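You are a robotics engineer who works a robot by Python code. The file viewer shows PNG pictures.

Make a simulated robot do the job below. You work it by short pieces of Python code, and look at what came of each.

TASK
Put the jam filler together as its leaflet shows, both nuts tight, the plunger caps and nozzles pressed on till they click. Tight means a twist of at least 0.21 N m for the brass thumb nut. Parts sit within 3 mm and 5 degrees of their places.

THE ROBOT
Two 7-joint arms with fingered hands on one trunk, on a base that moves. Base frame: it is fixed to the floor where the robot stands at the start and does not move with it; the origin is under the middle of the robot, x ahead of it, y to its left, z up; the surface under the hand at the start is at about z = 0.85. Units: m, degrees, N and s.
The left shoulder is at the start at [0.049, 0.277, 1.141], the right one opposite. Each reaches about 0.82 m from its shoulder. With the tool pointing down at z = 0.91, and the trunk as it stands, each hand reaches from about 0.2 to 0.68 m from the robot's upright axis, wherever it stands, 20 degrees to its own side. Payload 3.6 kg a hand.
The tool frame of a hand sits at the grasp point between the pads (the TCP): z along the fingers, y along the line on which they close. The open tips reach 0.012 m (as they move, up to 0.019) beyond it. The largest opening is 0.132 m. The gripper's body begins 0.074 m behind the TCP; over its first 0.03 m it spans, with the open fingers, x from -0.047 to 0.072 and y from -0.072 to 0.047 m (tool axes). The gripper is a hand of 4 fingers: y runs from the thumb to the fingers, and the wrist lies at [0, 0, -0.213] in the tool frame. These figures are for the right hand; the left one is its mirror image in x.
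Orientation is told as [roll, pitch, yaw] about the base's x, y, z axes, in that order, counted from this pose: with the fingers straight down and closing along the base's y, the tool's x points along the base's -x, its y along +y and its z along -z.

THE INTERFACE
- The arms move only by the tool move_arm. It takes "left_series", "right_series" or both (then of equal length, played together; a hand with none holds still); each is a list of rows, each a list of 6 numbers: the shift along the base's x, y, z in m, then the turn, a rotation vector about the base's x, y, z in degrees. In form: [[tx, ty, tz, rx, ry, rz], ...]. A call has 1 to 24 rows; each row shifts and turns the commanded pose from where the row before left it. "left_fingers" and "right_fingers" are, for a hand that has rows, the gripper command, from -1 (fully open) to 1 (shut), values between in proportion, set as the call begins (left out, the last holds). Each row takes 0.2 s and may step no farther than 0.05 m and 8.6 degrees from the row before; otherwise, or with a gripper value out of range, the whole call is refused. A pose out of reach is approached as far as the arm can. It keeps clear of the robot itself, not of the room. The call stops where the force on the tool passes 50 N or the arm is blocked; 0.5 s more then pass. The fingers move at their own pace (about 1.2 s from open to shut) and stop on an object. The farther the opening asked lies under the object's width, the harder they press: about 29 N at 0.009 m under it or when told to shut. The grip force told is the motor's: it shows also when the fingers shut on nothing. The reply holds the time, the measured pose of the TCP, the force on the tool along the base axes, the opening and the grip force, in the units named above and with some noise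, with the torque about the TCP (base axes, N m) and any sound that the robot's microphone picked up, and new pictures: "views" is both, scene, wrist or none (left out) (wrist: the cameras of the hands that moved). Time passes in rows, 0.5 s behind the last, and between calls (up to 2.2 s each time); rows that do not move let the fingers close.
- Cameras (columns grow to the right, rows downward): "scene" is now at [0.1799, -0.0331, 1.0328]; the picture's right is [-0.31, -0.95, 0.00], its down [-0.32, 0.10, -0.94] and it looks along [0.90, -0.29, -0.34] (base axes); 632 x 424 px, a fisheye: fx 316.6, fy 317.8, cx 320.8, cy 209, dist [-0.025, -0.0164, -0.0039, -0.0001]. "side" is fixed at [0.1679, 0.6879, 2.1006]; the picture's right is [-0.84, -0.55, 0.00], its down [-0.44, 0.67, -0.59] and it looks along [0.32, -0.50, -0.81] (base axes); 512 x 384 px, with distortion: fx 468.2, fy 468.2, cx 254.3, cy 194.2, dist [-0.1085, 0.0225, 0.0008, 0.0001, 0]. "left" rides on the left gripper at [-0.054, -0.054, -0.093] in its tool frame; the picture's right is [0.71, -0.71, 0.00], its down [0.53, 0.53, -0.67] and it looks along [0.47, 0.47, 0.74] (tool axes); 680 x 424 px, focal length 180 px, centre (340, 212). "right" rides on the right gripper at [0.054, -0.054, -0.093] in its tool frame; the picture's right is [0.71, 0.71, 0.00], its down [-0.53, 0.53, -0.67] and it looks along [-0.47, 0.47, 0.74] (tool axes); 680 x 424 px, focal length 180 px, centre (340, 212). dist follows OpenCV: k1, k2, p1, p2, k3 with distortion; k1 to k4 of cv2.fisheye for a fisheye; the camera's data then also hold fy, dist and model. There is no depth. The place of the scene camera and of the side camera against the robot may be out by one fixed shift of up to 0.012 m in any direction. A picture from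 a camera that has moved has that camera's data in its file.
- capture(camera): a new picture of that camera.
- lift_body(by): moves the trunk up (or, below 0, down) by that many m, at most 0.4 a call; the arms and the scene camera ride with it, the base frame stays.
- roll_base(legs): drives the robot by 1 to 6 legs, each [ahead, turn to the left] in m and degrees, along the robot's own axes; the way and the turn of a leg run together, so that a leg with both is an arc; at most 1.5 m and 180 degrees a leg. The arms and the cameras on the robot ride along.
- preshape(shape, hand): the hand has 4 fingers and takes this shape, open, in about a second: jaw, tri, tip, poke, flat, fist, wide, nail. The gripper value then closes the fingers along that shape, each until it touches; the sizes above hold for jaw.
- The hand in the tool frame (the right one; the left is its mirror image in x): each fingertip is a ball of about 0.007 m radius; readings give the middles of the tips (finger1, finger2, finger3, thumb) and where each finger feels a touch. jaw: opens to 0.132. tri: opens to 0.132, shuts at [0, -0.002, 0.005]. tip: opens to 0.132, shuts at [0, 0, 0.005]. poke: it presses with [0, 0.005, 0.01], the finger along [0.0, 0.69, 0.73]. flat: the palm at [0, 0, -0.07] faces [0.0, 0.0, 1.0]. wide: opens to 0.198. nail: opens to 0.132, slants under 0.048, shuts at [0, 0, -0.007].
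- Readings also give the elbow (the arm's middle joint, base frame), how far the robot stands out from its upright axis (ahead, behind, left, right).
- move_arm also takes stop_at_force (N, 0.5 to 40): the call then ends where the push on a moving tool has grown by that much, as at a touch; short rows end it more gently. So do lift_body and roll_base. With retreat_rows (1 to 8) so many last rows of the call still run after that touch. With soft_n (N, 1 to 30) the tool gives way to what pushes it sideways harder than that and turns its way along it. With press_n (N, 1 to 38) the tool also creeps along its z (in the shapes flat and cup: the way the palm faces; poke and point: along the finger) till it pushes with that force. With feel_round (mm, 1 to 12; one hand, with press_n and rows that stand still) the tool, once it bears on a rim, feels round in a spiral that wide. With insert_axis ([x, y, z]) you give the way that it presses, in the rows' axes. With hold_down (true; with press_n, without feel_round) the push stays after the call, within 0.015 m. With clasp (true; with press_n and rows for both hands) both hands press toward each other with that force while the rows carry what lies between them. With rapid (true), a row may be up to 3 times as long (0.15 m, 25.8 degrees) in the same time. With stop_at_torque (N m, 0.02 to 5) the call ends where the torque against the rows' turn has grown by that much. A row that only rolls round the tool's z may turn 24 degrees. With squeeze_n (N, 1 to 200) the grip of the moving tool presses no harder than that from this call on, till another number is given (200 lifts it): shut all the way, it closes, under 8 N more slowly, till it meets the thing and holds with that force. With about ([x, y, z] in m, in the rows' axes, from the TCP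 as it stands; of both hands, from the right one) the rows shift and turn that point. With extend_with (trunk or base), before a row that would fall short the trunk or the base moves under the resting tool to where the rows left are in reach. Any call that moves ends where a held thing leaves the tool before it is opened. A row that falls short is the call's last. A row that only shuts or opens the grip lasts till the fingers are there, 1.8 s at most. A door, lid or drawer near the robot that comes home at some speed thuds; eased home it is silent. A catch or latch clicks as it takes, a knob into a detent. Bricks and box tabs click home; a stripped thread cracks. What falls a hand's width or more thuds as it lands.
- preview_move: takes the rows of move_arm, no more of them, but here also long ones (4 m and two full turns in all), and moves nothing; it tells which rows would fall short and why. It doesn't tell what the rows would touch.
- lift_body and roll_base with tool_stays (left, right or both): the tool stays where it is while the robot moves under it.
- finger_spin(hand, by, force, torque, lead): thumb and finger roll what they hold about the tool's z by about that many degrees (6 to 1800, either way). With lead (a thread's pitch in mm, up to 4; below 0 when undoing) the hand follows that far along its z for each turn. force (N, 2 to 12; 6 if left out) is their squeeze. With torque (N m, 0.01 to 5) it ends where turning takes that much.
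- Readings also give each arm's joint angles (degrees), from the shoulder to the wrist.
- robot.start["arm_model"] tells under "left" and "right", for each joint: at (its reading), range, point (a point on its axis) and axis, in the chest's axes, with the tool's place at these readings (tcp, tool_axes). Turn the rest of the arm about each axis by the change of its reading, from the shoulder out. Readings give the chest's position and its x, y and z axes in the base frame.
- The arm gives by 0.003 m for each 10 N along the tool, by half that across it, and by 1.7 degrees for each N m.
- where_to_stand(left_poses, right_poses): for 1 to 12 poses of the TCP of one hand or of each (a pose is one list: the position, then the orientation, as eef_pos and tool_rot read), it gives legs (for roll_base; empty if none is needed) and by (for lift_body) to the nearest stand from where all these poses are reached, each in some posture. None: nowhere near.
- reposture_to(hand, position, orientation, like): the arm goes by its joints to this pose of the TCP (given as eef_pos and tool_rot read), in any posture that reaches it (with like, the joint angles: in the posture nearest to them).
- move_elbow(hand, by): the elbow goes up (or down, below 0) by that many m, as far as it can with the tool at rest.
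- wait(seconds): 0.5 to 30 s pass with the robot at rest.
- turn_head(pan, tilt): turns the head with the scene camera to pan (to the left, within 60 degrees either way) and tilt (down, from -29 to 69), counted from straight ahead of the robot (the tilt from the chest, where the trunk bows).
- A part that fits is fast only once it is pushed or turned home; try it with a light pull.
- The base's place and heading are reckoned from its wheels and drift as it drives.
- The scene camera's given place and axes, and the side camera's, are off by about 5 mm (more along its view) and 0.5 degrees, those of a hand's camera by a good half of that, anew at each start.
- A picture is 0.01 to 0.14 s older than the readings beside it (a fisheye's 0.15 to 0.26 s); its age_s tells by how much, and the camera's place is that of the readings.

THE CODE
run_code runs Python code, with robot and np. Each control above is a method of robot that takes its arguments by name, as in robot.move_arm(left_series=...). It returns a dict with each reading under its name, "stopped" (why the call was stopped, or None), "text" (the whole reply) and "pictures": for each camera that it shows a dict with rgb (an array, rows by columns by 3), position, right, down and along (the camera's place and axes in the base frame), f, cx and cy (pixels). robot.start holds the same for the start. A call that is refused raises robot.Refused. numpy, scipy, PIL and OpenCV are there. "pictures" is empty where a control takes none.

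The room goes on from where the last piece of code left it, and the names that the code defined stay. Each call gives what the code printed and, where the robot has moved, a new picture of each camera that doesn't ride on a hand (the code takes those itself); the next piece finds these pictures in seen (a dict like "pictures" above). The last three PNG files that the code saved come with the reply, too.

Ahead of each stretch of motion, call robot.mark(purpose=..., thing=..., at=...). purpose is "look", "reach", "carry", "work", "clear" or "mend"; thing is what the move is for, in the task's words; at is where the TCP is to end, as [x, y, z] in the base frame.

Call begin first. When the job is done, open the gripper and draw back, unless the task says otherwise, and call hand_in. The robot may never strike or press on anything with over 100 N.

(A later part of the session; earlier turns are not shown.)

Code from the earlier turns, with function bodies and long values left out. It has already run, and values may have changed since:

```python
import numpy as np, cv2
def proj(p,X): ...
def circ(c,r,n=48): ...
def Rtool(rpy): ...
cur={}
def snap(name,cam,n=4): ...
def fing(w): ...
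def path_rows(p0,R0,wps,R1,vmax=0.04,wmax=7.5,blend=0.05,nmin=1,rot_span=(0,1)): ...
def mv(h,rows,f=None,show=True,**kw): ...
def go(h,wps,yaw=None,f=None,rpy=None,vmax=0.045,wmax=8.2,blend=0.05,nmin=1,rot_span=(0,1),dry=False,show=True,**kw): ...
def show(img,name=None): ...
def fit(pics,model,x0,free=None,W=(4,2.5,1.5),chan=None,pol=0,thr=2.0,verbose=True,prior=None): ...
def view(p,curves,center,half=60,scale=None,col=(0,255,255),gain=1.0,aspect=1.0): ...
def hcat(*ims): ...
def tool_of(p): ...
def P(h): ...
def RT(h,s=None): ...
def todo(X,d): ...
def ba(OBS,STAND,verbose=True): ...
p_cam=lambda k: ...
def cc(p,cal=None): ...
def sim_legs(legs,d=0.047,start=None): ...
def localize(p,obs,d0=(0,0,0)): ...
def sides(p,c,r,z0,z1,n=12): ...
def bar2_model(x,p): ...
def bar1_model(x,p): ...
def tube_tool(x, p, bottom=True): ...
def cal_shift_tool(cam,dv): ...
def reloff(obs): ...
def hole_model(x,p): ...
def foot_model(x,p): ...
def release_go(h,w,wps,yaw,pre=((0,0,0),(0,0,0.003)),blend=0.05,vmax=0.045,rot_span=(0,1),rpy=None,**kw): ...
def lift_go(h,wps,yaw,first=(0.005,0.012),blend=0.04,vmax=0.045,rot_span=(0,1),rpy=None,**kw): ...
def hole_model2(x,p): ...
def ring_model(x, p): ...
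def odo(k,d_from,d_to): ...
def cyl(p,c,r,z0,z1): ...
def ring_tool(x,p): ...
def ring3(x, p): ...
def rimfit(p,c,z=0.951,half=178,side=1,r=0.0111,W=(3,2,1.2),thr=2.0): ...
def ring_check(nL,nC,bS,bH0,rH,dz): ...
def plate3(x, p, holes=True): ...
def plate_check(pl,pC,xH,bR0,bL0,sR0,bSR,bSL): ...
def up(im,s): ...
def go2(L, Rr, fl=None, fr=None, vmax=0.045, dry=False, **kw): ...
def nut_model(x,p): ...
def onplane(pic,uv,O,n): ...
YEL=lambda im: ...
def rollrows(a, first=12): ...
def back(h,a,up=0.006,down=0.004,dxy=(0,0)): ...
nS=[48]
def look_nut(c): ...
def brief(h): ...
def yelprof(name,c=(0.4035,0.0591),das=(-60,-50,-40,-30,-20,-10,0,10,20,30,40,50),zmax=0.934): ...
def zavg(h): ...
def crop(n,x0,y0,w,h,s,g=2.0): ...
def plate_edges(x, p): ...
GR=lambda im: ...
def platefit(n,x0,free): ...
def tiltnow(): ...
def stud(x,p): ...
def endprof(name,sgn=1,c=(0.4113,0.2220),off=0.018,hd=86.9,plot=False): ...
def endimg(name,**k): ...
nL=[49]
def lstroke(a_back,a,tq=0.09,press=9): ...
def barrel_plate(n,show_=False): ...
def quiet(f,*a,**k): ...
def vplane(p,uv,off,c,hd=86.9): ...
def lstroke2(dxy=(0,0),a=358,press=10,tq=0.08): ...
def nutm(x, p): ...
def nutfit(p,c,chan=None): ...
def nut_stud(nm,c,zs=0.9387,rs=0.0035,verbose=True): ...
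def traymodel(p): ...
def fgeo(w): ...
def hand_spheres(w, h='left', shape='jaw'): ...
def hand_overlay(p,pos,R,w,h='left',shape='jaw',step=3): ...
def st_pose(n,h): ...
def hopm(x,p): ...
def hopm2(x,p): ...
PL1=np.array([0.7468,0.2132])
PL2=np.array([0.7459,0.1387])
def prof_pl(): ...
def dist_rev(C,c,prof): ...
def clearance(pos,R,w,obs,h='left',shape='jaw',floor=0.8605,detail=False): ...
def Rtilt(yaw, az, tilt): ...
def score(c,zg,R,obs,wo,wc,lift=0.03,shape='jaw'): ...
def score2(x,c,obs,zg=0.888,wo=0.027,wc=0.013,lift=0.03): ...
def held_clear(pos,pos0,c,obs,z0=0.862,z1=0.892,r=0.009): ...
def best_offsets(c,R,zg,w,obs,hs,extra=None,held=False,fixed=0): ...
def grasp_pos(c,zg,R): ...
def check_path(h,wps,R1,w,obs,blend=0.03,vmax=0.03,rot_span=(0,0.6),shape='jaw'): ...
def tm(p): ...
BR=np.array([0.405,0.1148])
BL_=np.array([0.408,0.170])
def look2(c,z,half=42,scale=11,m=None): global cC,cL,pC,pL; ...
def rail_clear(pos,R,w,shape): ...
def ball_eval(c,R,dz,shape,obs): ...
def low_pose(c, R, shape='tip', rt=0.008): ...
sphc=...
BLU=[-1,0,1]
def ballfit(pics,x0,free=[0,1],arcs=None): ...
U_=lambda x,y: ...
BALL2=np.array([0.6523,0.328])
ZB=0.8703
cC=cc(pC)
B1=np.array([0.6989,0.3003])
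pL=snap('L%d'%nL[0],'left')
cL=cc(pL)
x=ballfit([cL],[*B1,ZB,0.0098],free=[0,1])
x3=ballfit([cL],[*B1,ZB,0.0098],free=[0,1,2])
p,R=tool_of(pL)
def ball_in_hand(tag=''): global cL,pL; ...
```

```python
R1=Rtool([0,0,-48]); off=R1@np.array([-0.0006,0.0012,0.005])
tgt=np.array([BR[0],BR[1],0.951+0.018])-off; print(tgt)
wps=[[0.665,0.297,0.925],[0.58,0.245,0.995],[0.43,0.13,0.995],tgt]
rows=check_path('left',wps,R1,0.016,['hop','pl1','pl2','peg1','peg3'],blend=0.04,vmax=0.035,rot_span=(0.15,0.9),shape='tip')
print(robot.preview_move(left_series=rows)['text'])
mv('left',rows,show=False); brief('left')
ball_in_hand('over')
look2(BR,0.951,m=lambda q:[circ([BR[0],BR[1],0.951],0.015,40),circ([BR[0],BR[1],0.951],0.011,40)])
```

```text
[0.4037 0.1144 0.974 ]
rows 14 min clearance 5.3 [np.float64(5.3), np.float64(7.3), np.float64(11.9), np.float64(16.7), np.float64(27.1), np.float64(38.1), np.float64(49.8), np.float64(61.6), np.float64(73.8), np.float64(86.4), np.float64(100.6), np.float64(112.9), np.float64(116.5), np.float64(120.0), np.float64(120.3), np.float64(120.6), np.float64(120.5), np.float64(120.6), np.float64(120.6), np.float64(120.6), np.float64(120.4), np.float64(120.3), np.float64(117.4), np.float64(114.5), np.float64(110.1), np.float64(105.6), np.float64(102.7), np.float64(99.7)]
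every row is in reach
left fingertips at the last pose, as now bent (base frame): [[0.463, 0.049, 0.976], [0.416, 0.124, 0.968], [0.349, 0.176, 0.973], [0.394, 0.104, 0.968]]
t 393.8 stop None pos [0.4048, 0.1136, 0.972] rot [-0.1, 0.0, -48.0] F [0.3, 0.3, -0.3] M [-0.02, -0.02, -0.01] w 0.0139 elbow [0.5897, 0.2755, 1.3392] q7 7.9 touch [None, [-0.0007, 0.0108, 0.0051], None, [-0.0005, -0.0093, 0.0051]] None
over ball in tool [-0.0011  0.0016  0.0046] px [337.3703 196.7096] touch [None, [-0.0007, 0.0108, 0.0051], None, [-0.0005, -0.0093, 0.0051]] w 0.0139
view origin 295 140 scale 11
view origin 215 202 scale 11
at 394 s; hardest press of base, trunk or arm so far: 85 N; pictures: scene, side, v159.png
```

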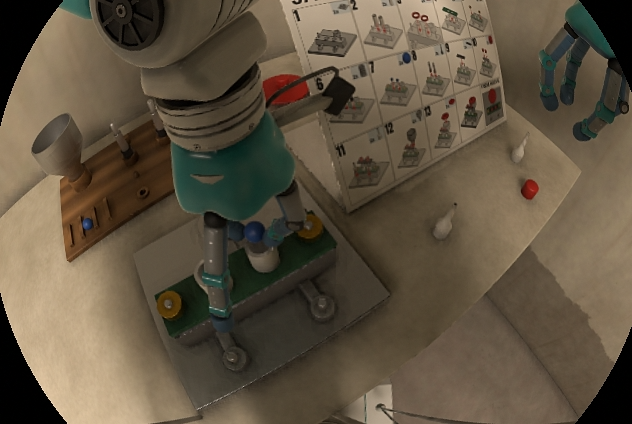

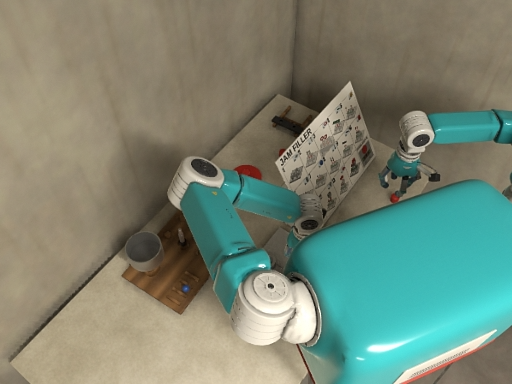

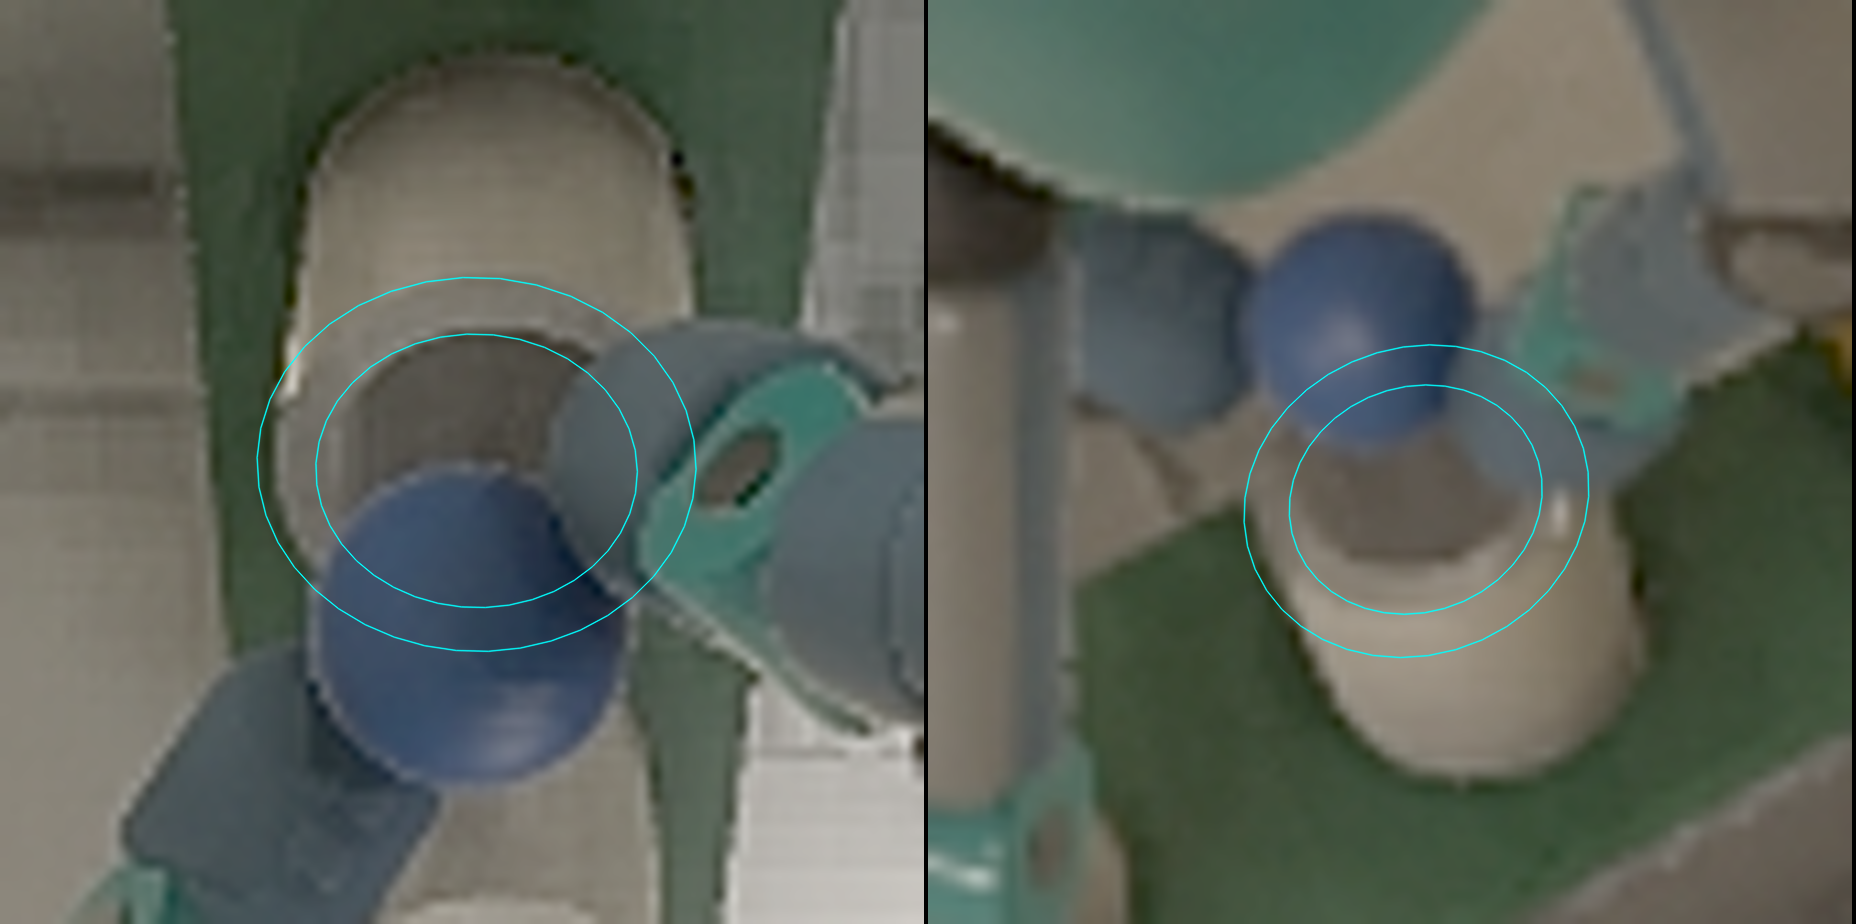

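```python
def ball_vs_barrel(B):
    p,R=tool_of(pL); b0=p+R@np.array([-0.0008,0.0013,0.005])
    bl=fit([cL],lambda x,q:[sphc(q,x[:3],0.0098)],b0,free=[0,1],chan=BLU,verbose=False)
    bc=fit([cC],lambda x,q:[sphc(q,x[:3],0.0098)],b0+[0.0035,-0.002,0],free=[0,1],chan=BLU,verbose=False)
    ml=fit([cL],lambda x,q:[circ([x[0],x[1],0.951],0.011,60)]+sides(q,x[:2],0.015,0.922,0.948,8),[B[0]-0.001,B[1]],verbose=False)
    mc=fit([cC],lambda x,q:[circ([x[0],x[1],0.951],0.011,60)]+sides(q,x[:2],0.015,0.922,0.948,8),[B[0]+0.0035,B[1]-0.002],verbose=False)
    print('left: ball',bl,'mouth',ml,'d',ml-bl[:2]); print('scene: ball',bc,'mouth',mc,'d',mc-bc[:2])
    show(hcat(view(cL,[sphc(cL,bl,0.0098),circ([*ml,0.951],0.011,40)],[*ml,0.955],half=36,scale=12,gain=1.8),view(cC,[sphc(cC,bc,0.0098),circ([*mc,0.951],0.011,40)],[*mc,0.955],half=36,scale=12,gain=1.8)))
    return ml-bl[:2],mc-bc[:2]
dl,dc=ball_vs_barrel(BR)
```

```text
left: ball [0.4052 0.1154 0.9672] mouth [0.4036 0.1144] d [-0.0015 -0.001 ]
scene: ball [0.4114 0.1119 0.9672] mouth [0.4086 0.1126] d [-0.0028  0.0007]
view origin 303 149 scale 12
view origin 222 204 scale 12
at 394 s; hardest press of base, trunk or arm so far: 85 N; pictures: v160.png
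```

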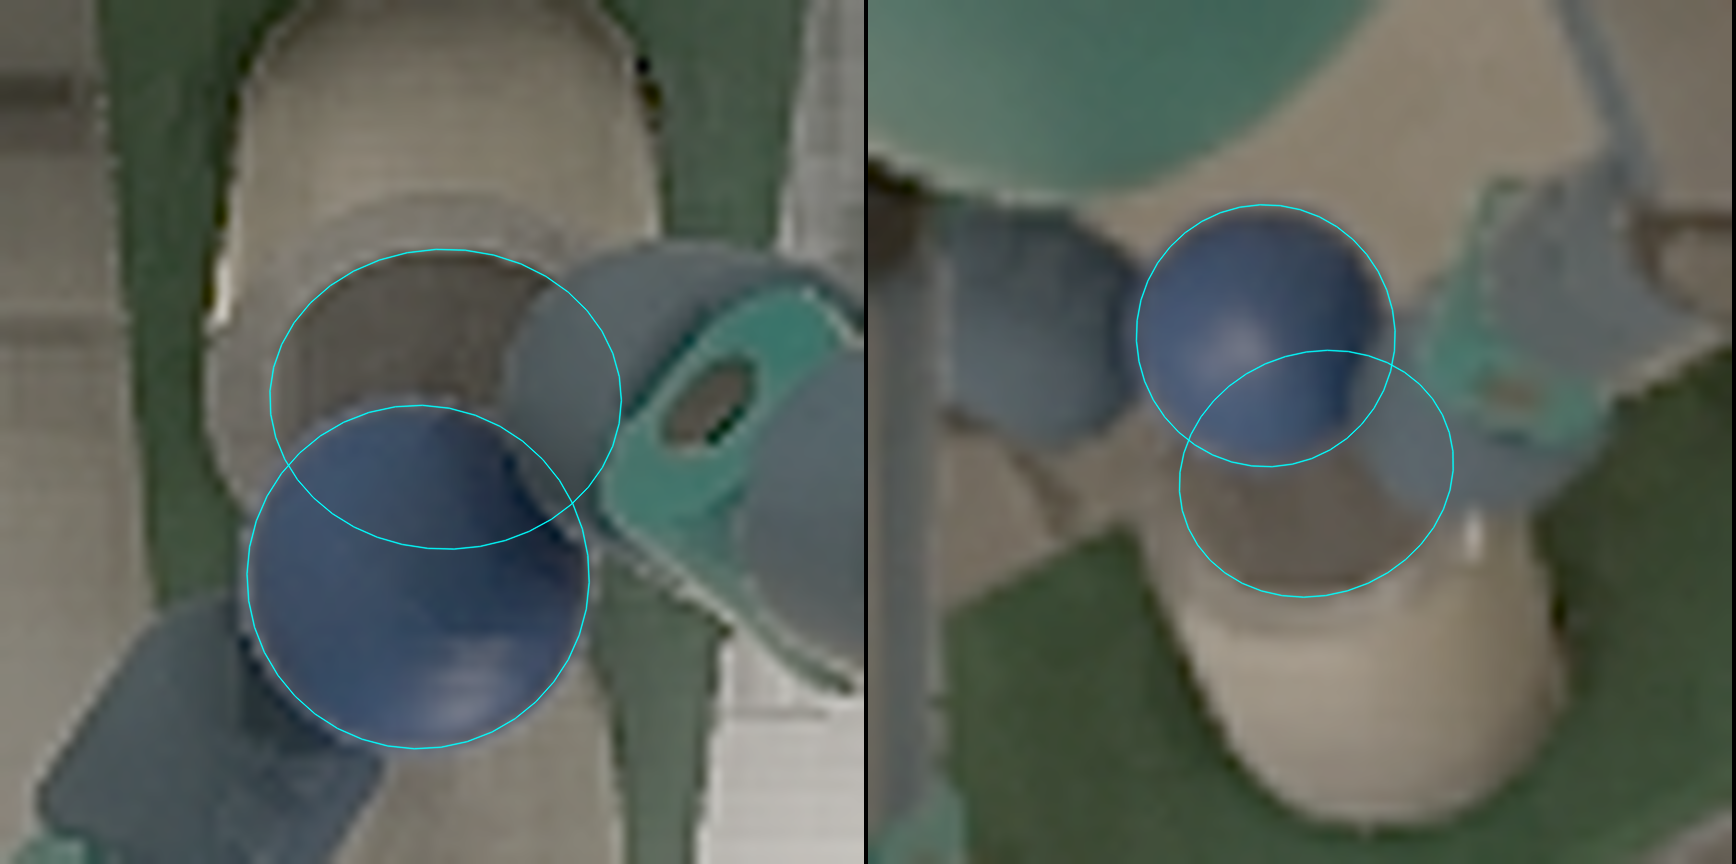

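```python
mv('left',[[-0.0015,0.0003,-0.005],[-0.0002,0,-0.0035],[0,0,-0.001]],show=False,stop_at_force=2.5); brief('left')
robot.mark(purpose='clear',thing='first blue ball',at=(P('left')+[0,0,0.02]).tolist())
mv('left',[[0,0,0],[0,0,0],[0,0,0.005],[0.004,0.002,0.015]],f=fing(0.032),show=False); brief('left')
look2(BR,0.945,half=50,scale=9)
```

```text
t 394.6 stop None pos [0.4027, 0.1142, 0.9642] rot [-0.1, 0.0, -48.0] F [-0.1, 0.1, 2.1] M [0.02, 0.0, 0.0] w 0.0135 elbow [0.591, 0.2773, 1.3336] q7 8.1 touch [None, [-0.0005, 0.0108, 0.0071], None, [-0.0001, -0.0094, 0.005]] None
t 396.7 stop None pos [0.4071, 0.1155, 0.9837] rot [-0.1, 0.0, -48.0] F [-0.1, 0.7, -0.3] M [-0.02, 0.04, 0.01] w 0.0318 elbow [0.5939, 0.2819, 1.3474] q7 7.7 touch None None
view origin 293 116 scale 9
view origin 209 197 scale 9
at 397 s; hardest press of base, trunk or arm so far: 85 N; pictures: scene, side, v161.png
```

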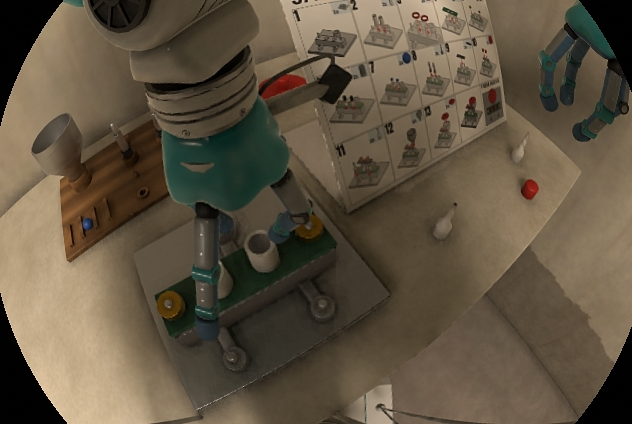

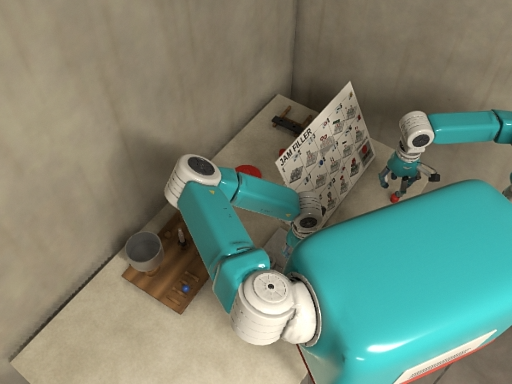

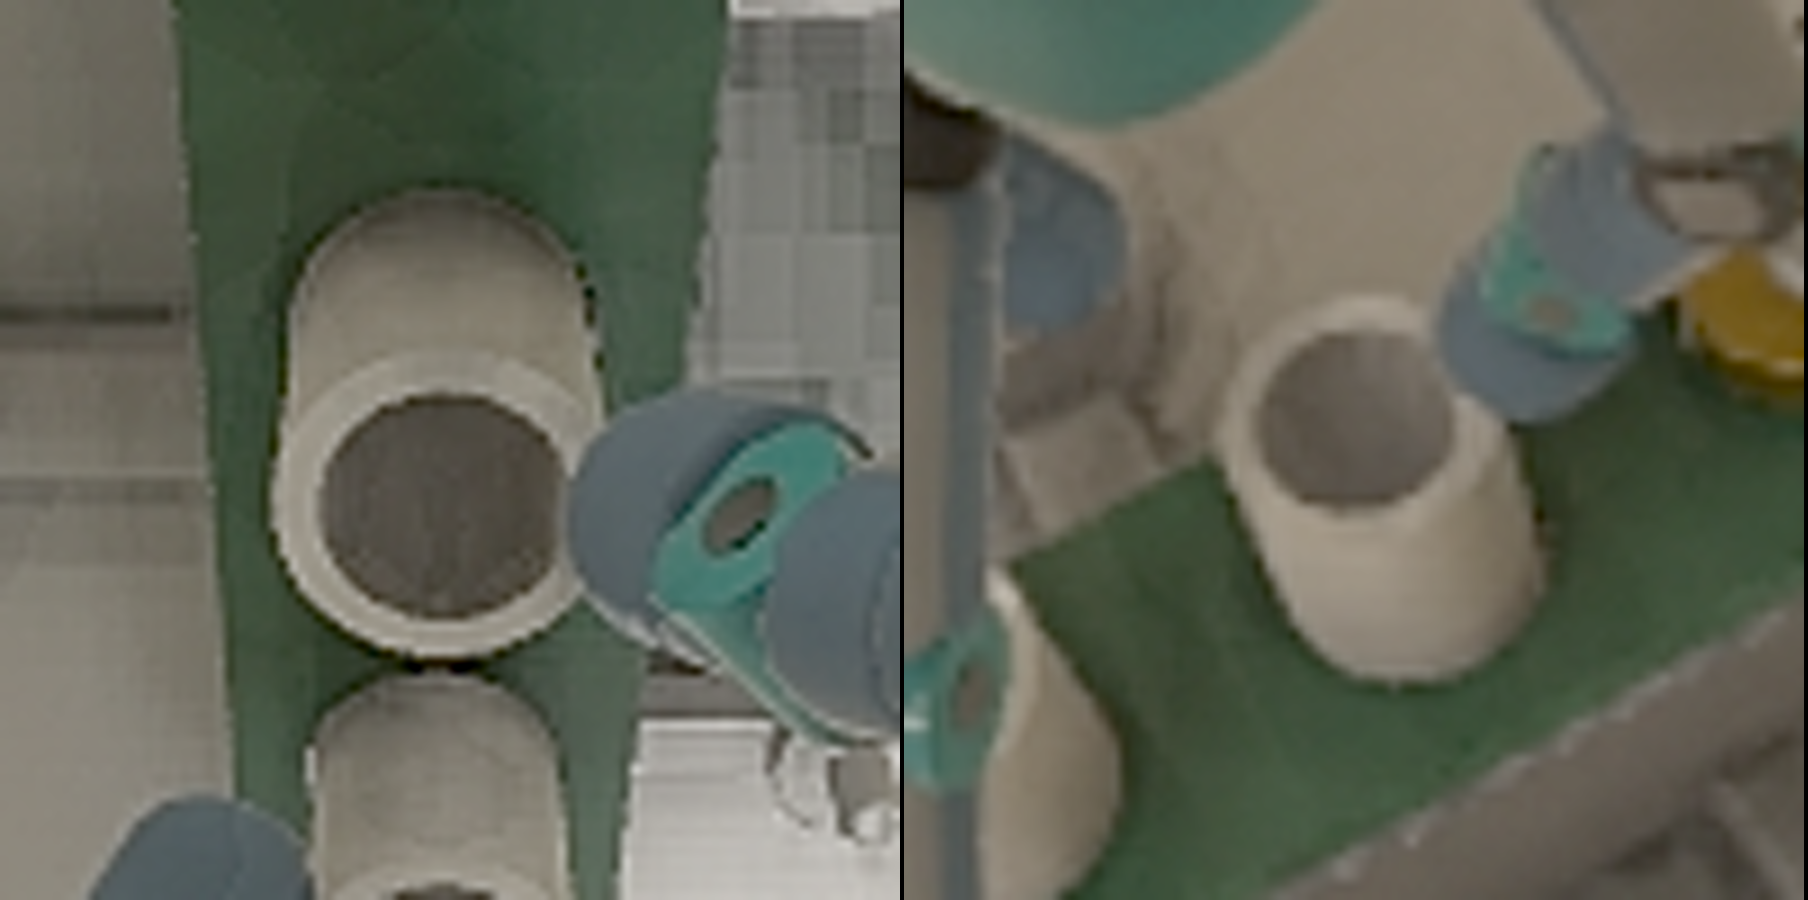

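```python
robot.mark(purpose='reach',thing='second blue ball',at=[BALL2[0],BALL2[1],0.875])
go('left',[[0.413,0.186,0.995]],yaw=-50,vmax=0.03,show=False); brief('left')
nL[0]+=1; pL=snap('L%d'%nL[0],'left'); cL=cc(pL); print(cL['position'])
show(view(cL,[],[BR[0],BR[1],0.93],half=60,scale=7,gain=2.2))
```

```text
t 398.0 stop None pos [0.4101, 0.1841, 0.9952] rot [0.0, -0.1, -49.7] F [0.0, 0.4, 0.0] M [-0.01, -0.01, 0.05] w 0.0318 elbow [0.6184, 0.3203, 1.3602] q7 13.4 touch None None
[0.4051 0.1109 1.0894]
view origin 282 0 scale 7
at 398 s; hardest press of base, trunk or arm so far: 85 N; pictures: scene, side, v162.png
```

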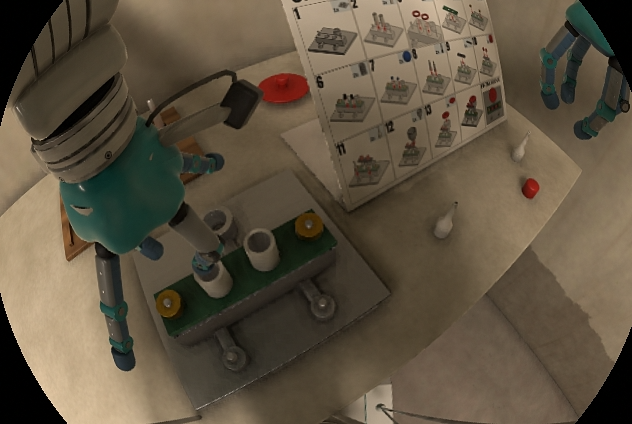

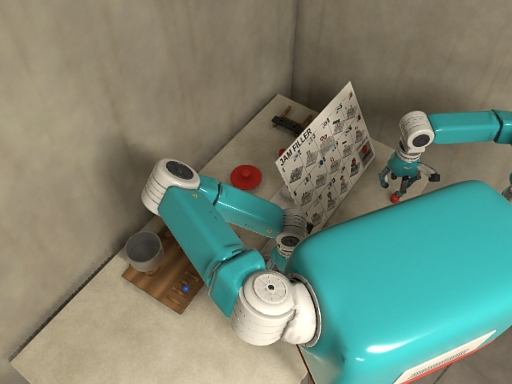

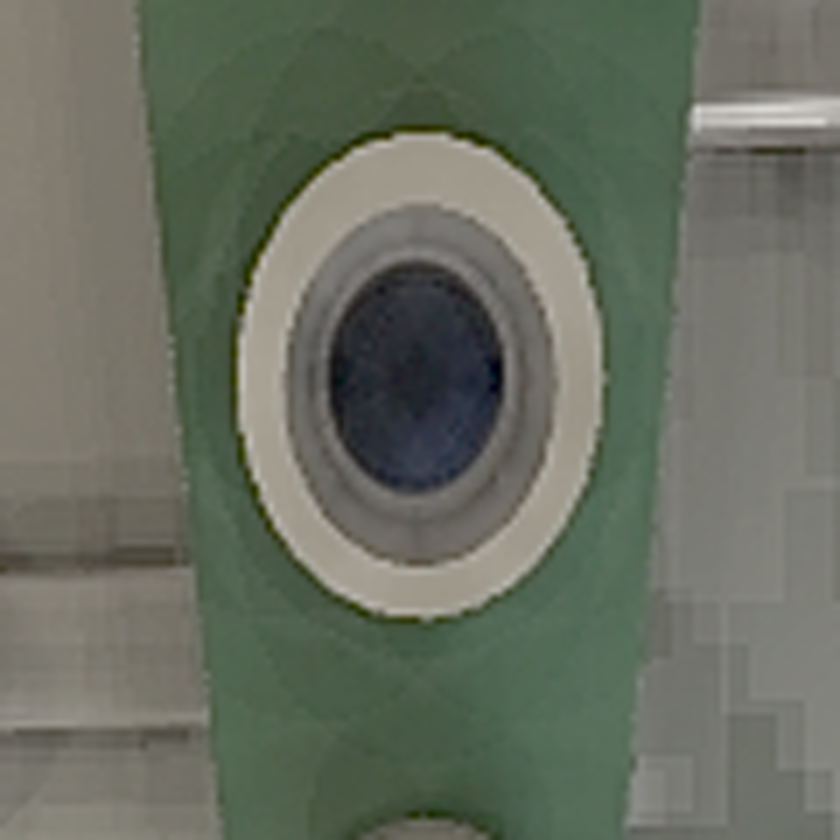

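```python
R1=Rtool([0,0,-90]); tgt=np.array([BALL2[0],BALL2[1],0.892])
wps=[[0.60,0.30,0.975],[tgt[0]-0.002,tgt[1]-0.001,0.925],tgt]
rows=check_path('left',wps,R1,0.032,['hop','pl1','pl2','peg1','peg3'],blend=0.03,vmax=0.04,rot_span=(0,0.8),shape='tip')
mv('left',rows,show=False); brief('left')
look2(BALL2,ZB,m=lambda q:[sphc(q,np.r_[BALL2,ZB],0.010)])
x=ballfit([cL],[*BALL2,0.8693,0.0098],free=[0,1]); x3=ballfit([cL],[*BALL2,0.8693,0.0098],free=[0,1,2])
p,R=tool_of(pL); print(p,R.T@(x[:3]-p),R.T@(x3[:3]-p))
```

```text
rows 11 min clearance 17.7 [np.float64(120.3), np.float64(119.8), np.float64(118.7), np.float64(117.6), np.float64(115.9), np.float64(114.3), np.float64(112.6), np.float64(111.0), np.float64(109.3), np.float64(107.7), np.float64(106.0), np.float64(104.4), np.float64(96.2), np.float64(79.4), np.float64(64.8), np.float64(50.9), np.float64(39.6), np.float64(28.4), np.float64(24.7), np.float64(22.6), np.float64(23.5), np.float64(17.7)]
t 400.6 stop None pos [0.6515, 0.3285, 0.89] rot [0.2, -0.1, -90.4] F [0.4, -0.1, -0.5] M [0.01, 0.01, 0.04] w 0.0318 elbow [0.6389, 0.4798, 1.3459] q7 -83.8 touch None None
view origin 297 141 scale 11
view origin 44 182 scale 11
fit [0.653  0.3286 0.8693 0.0098] n 41 mad 0.1
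fit [0.6524 0.328  0.8705 0.0098] n 41 mad 0.1
[0.6523 0.3285 0.8904] [0.0001 0.0006 0.0211] [-0.0005  0.0001  0.0199]
at 401 s; hardest press of base, trunk or arm so far: 85 N; pictures: scene, side, v163.png
```

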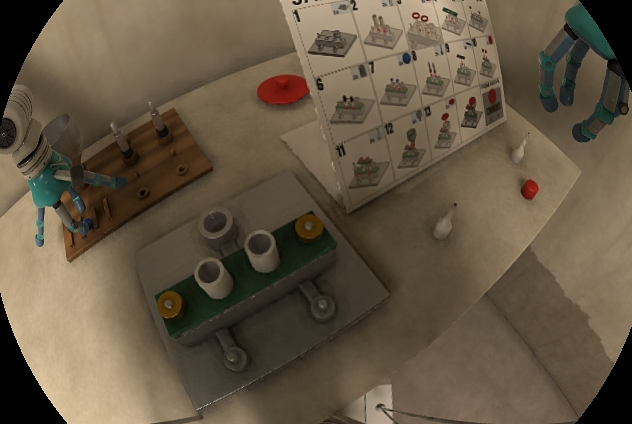

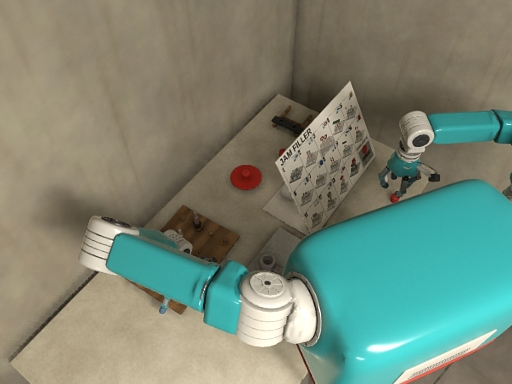

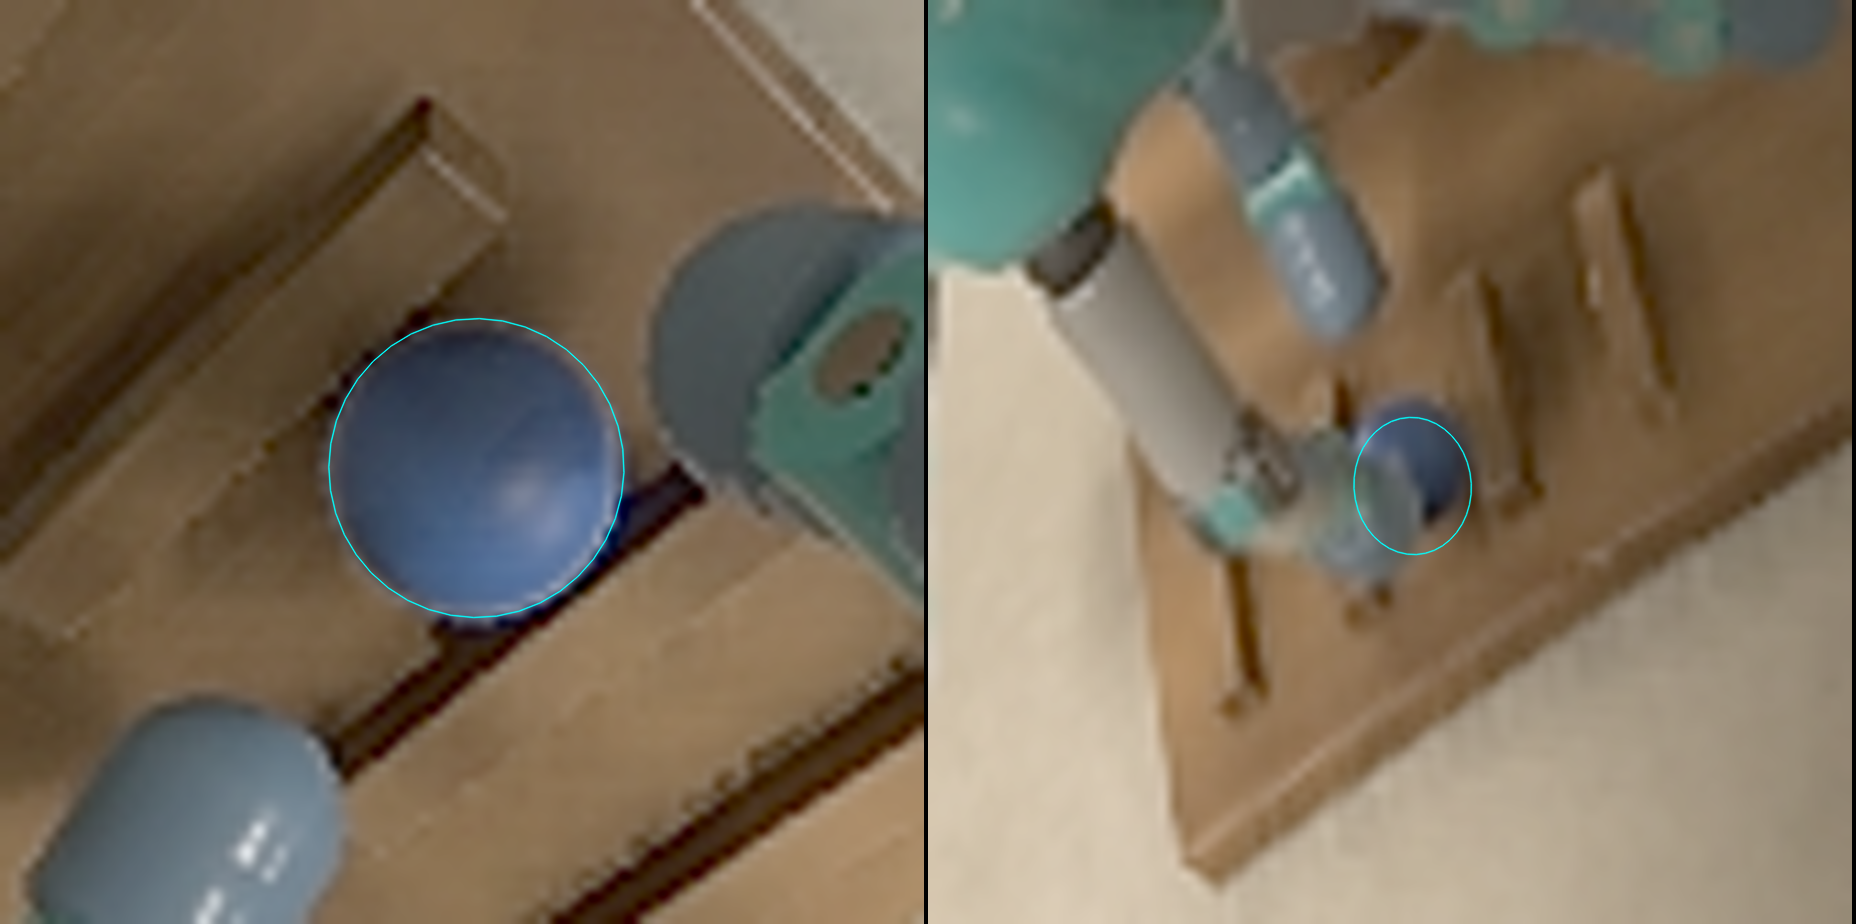

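```python
mv('left',[[0,0,-0.008],[0,0,-0.005],[0,0,-0.002]],show=False,stop_at_force=2.5); brief('left')
nL[0]+=1; pL=snap('L%d'%nL[0],'left'); cL=cc(pL)
x=ballfit([cL],[*BALL2,0.8693,0.0098],free=[0,1]); x3=ballfit([cL],[*BALL2,0.8693,0.0098],free=[0,1,2])
p,R=tool_of(pL); o=R.T@(x3[:3]-p); print(p,R.T@(x[:3]-p),o)
if abs(o[0])<0.0015 and abs(o[2]-0.0055)<0.002 and not cur['stopped']:
    mv('left',[[0,0,0]]*3,f=1.0,show=False,squeeze_n=4); brief('left'); print(cur['left_fingertips'],cur['left_grip_force'])
    ball_in_hand('closed')
show(view(cL,[],P('left'),half=45,scale=10,gain=1.8))
```

```text
t 401.7 stop None pos [0.6521, 0.3277, 0.8763] rot [0.3, -0.1, -90.4] F [-0.6, -0.2, 0.4] M [0.03, 0.01, 0.02] w 0.0318 elbow [0.6356, 0.4767, 1.3378] q7 -84.0 touch None None
fit [0.6533 0.3293 0.8693 0.0098] n 41 mad 0.13
fit [0.6532 0.3292 0.8694 0.0098] n 41 mad 0.15
[0.6535 0.3289 0.8748] [ 0.0003 -0.0002  0.0055] [ 0.0003 -0.0003  0.0053]
t 403.3 stop None pos [0.6519, 0.3278, 0.8766] rot [0.3, -0.2, -90.4] F [-0.4, 0.8, 0.4] M [0.02, -0.04, 0.03] w 0.0136 elbow [0.6356, 0.4767, 1.3378] q7 -83.9 touch [None, [0.0, 0.0097, 0.0061], None, [0.0, -0.0099, 0.0048]] None
[[-0.0887, -0.0004, -0.0029], [-0.0003, 0.015, 0.0065], [0.0874, 0.0007, -0.0025], [0.0003, -0.0137, 0.0048]] 4.0
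closed ball in tool [0.0018 0.0017 0.0073] px [340.2523 196.687 ] touch [None, [0.0, 0.0097, 0.0061], None, [0.0, -0.0099, 0.0048]] w 0.0136
view origin 295 155 scale 10
at 403 s; hardest press of base, trunk or arm so far: 85 N; pictures: scene, side, v164.png
```

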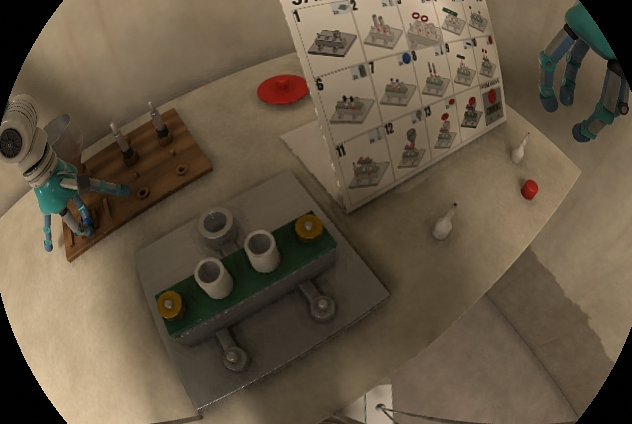

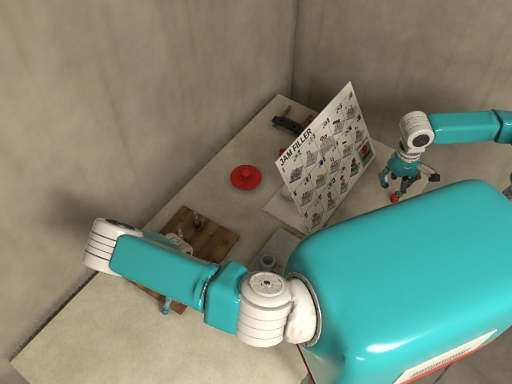

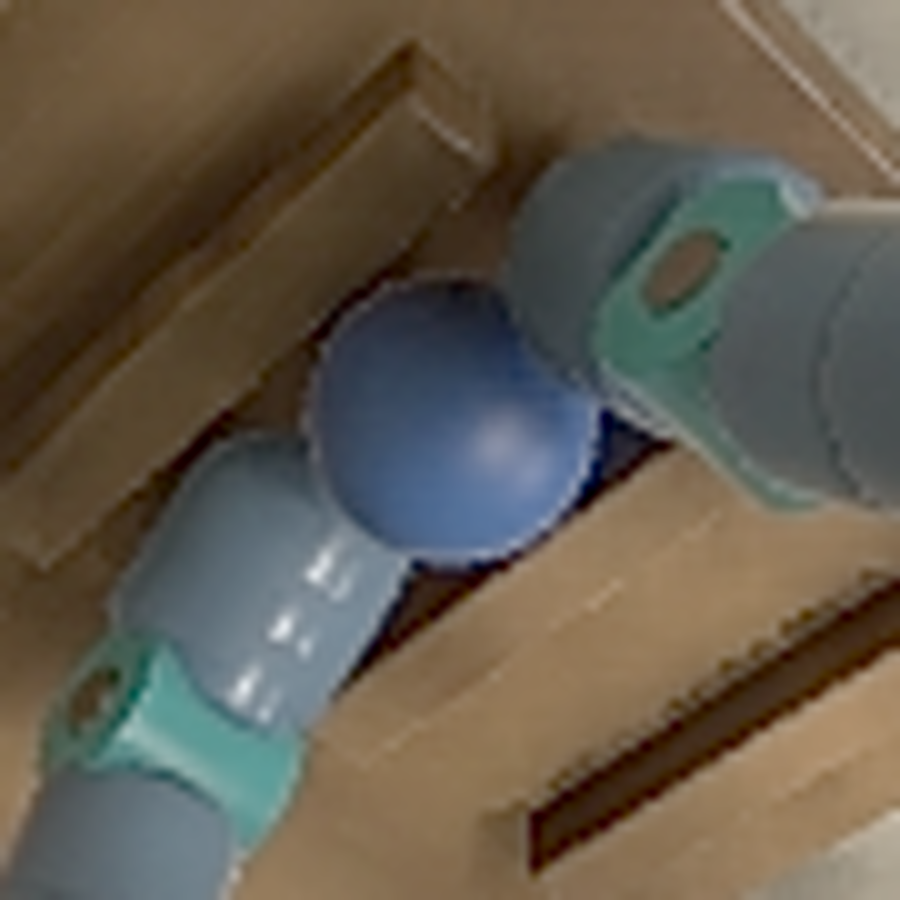

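```python
R1=Rtool([0,0,-48]); off=R1@np.array([0,0,0.0055])
tgt=np.array([BL_[0]-0.001,BL_[1],0.951+0.018])-off; print(tgt)
robot.mark(purpose='carry',thing='second blue ball',at=[tgt[0],tgt[1],0.965])
p0=P('left')
rows=[[0,0,0.005,0,0,0]]+path_rows(p0+[0,0,0.005],RT('left'),[[p0[0]-0.004,p0[1]-0.002,0.925],[0.56,0.27,0.995],[0.43,0.185,0.995],tgt],R1,0.035,8.2,0.04,1,(0.15,0.9))
mv('left',rows,show=False); brief('left')
ball_in_hand('over')
nS[0]+=1; pC=snap('C%d'%nS[0],'scene'); cC=cc(pC)
dl,dc=ball_vs_barrel(BL_)
```

```text
[0.407  0.17   0.9745]
t 406.7 stop None pos [0.4045, 0.1692, 0.973] rot [0.0, 0.3, -47.7] F [0.4, -1.5, 0.5] M [0.0, 0.0, 0.03] w 0.0137 elbow [0.6117, 0.3235, 1.3204] q7 11.2 touch [None, [-0.0005, 0.0099, 0.0066], None, [0.0002, -0.0093, 0.0065]] None
over ball in tool [0.0004 0.     0.0059] px [340.559 195.52 ] touch [None, [-0.0005, 0.0099, 0.0066], None, [0.0002, -0.0093, 0.0065]] w 0.0137
left: ball [0.4052 0.1693 0.9703] mouth [0.4087 0.1706] d [0.0034 0.0013]
scene: ball [0.4064 0.1667 0.9703] mouth [0.4111 0.1679] d [0.0048 0.0011]
view origin 300 148 scale 12
view origin 170 233 scale 12
at 407 s; hardest press of base, trunk or arm so far: 85 N; pictures: scene, side, v165.png
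```

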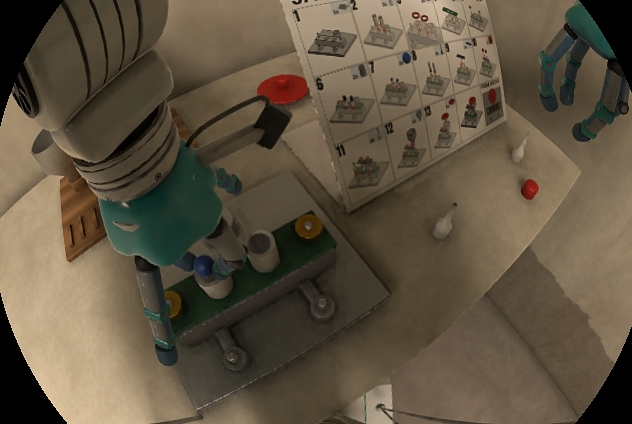

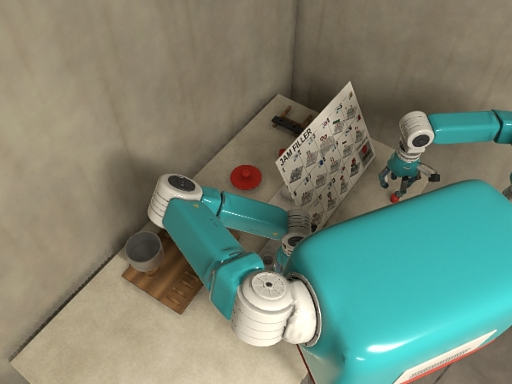

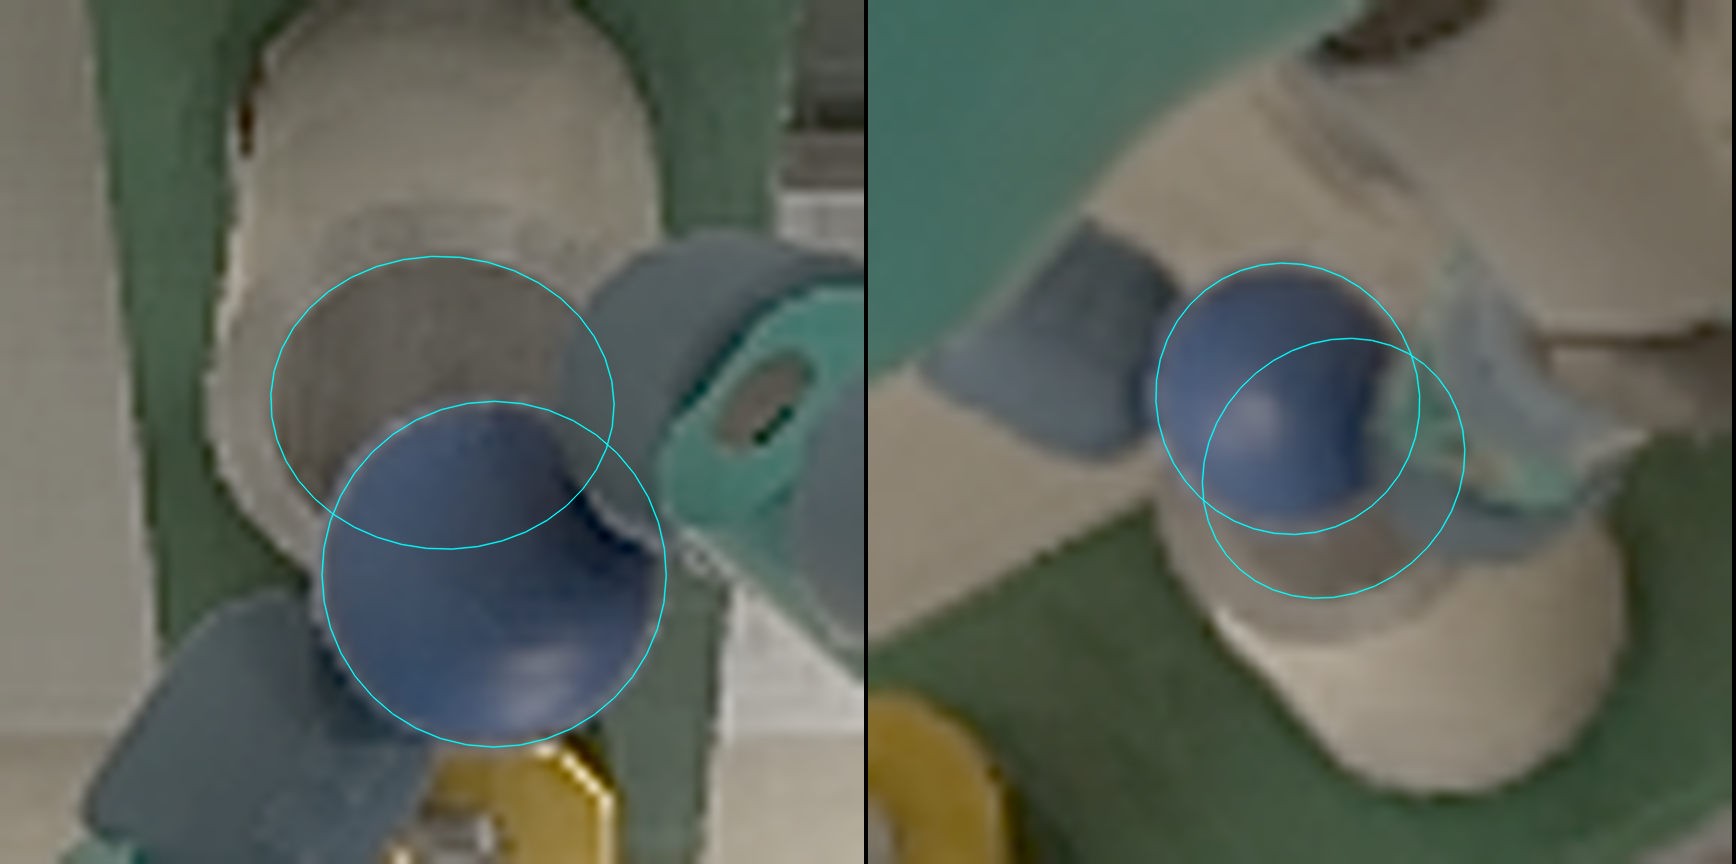

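```python
mv('left',[[0.003,0.0006,-0.004],[0.0004,0,-0.0035],[0,0,-0.001]],show=False,stop_at_force=2.5); brief('left')
robot.mark(purpose='clear',thing='second blue ball',at=[0.418,0.24,1.0])
release_go('left',0.034,[[0.41,0.18,0.99],[0.417,0.242,1.0]],-50,pre=((0,0,0),(0,0,0),(0,0,0.005)),blend=0.02,vmax=0.03,show=False); brief('left')
nL[0]+=1; pL=snap('L%d'%nL[0],'left'); cL=cc(pL); print(cL['position'])
show(view(cL,[],[BL_[0],BL_[1],0.93],half=60,scale=7,gain=2.2))
```

```text
t 407.6 stop None pos [0.4096, 0.1686, 0.9657] rot [-0.1, 0.3, -47.7] F [0.4, -0.5, -0.1] M [0.03, 0.0, -0.02] w 0.0137 elbow [0.6134, 0.3256, 1.313] q7 10.3 touch [None, [-0.0003, 0.0105, 0.0054], None, [0.0, -0.0104, 0.0066]] None
t 410.3 stop None pos [0.4162, 0.2395, 1.0017] rot [-0.1, -0.2, -50.1] F [0.0, 0.7, 0.1] M [0.0, -0.02, -0.03] w 0.0331 elbow [0.6334, 0.3816, 1.344] q7 13.3 touch None None
[0.4103 0.1669 1.0965]
view origin 285 0 scale 7
at 410 s; hardest press of base, trunk or arm so far: 85 N; pictures: scene, side, v166.png
```

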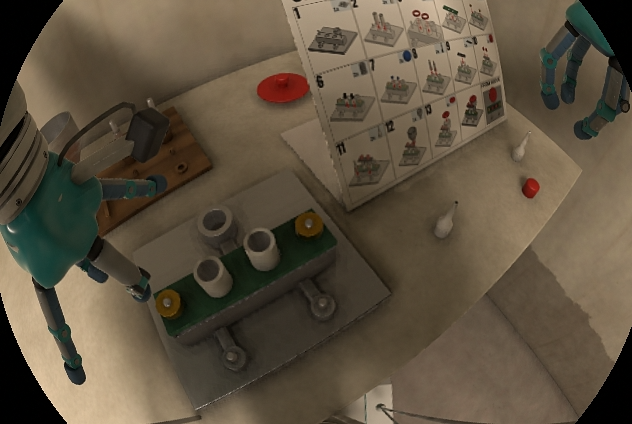

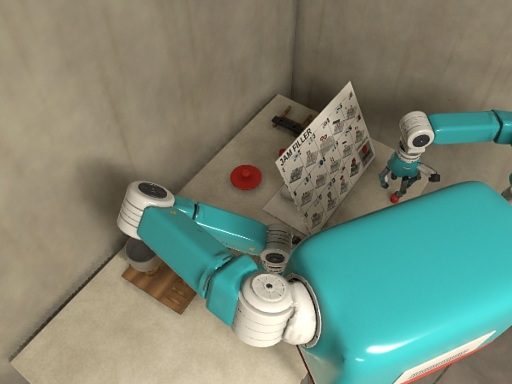

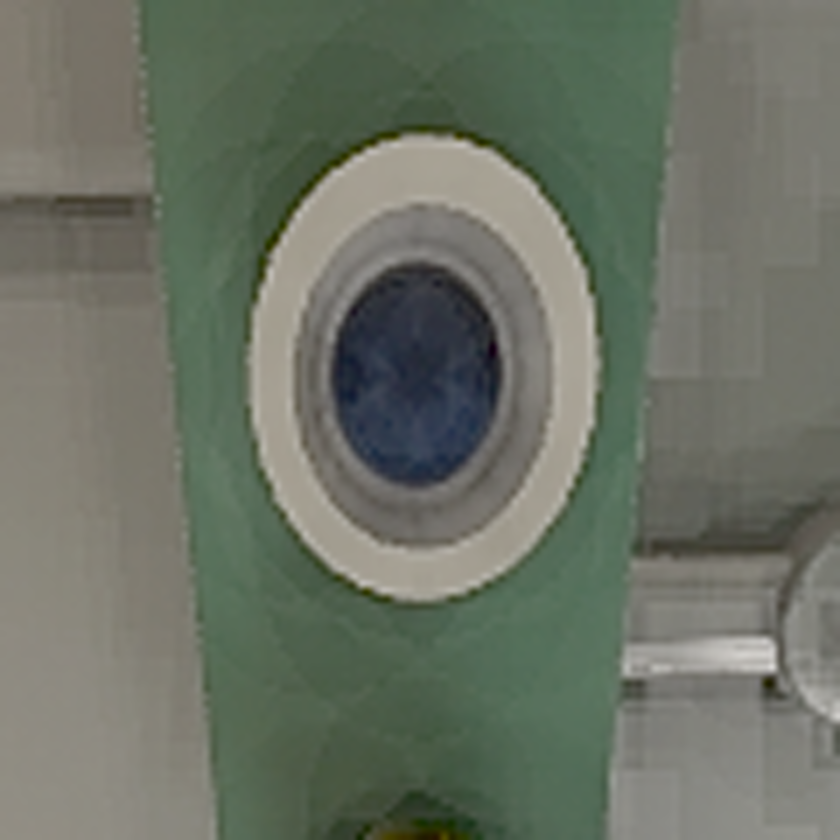

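```python
R1=Rtool([0,0,-48])
for nm,c,oth in (('PL1',PL1,['pl2','hop','peg1','peg2']),('PL2',PL2,['hop','peg1','peg2'])):
    pos=np.r_[c,0.92]
    print(nm,clearance(pos,R1,0.036,oth,detail=True),clearance(pos,R1,0.036,oth))
    rows=path_rows(P('left'),RT('left'),[[c[0]-0.03,c[1],1.0],[c[0],c[1],0.98],pos],R1,0.045,8.2,0.03)
    print(robot.preview_move(left_series=rows)['text'])
```

```text
PL1 {} 0.023643753731494854
every row is in reach
left fingertips at the last pose, as now bent (base frame): [[0.807, 0.144, 0.925], [0.764, 0.229, 0.913], [0.685, 0.28, 0.924], [0.728, 0.197, 0.914]]
PL2 {} 0.027842244342304735
every row is in reach
left fingertips at the last pose, as now bent (base frame): [[0.806, 0.07, 0.924], [0.763, 0.154, 0.913], [0.684, 0.206, 0.924], [0.727, 0.122, 0.914]]
at 410 s; hardest press of base, trunk or arm so far: 85 N; pictures: scene, side
```

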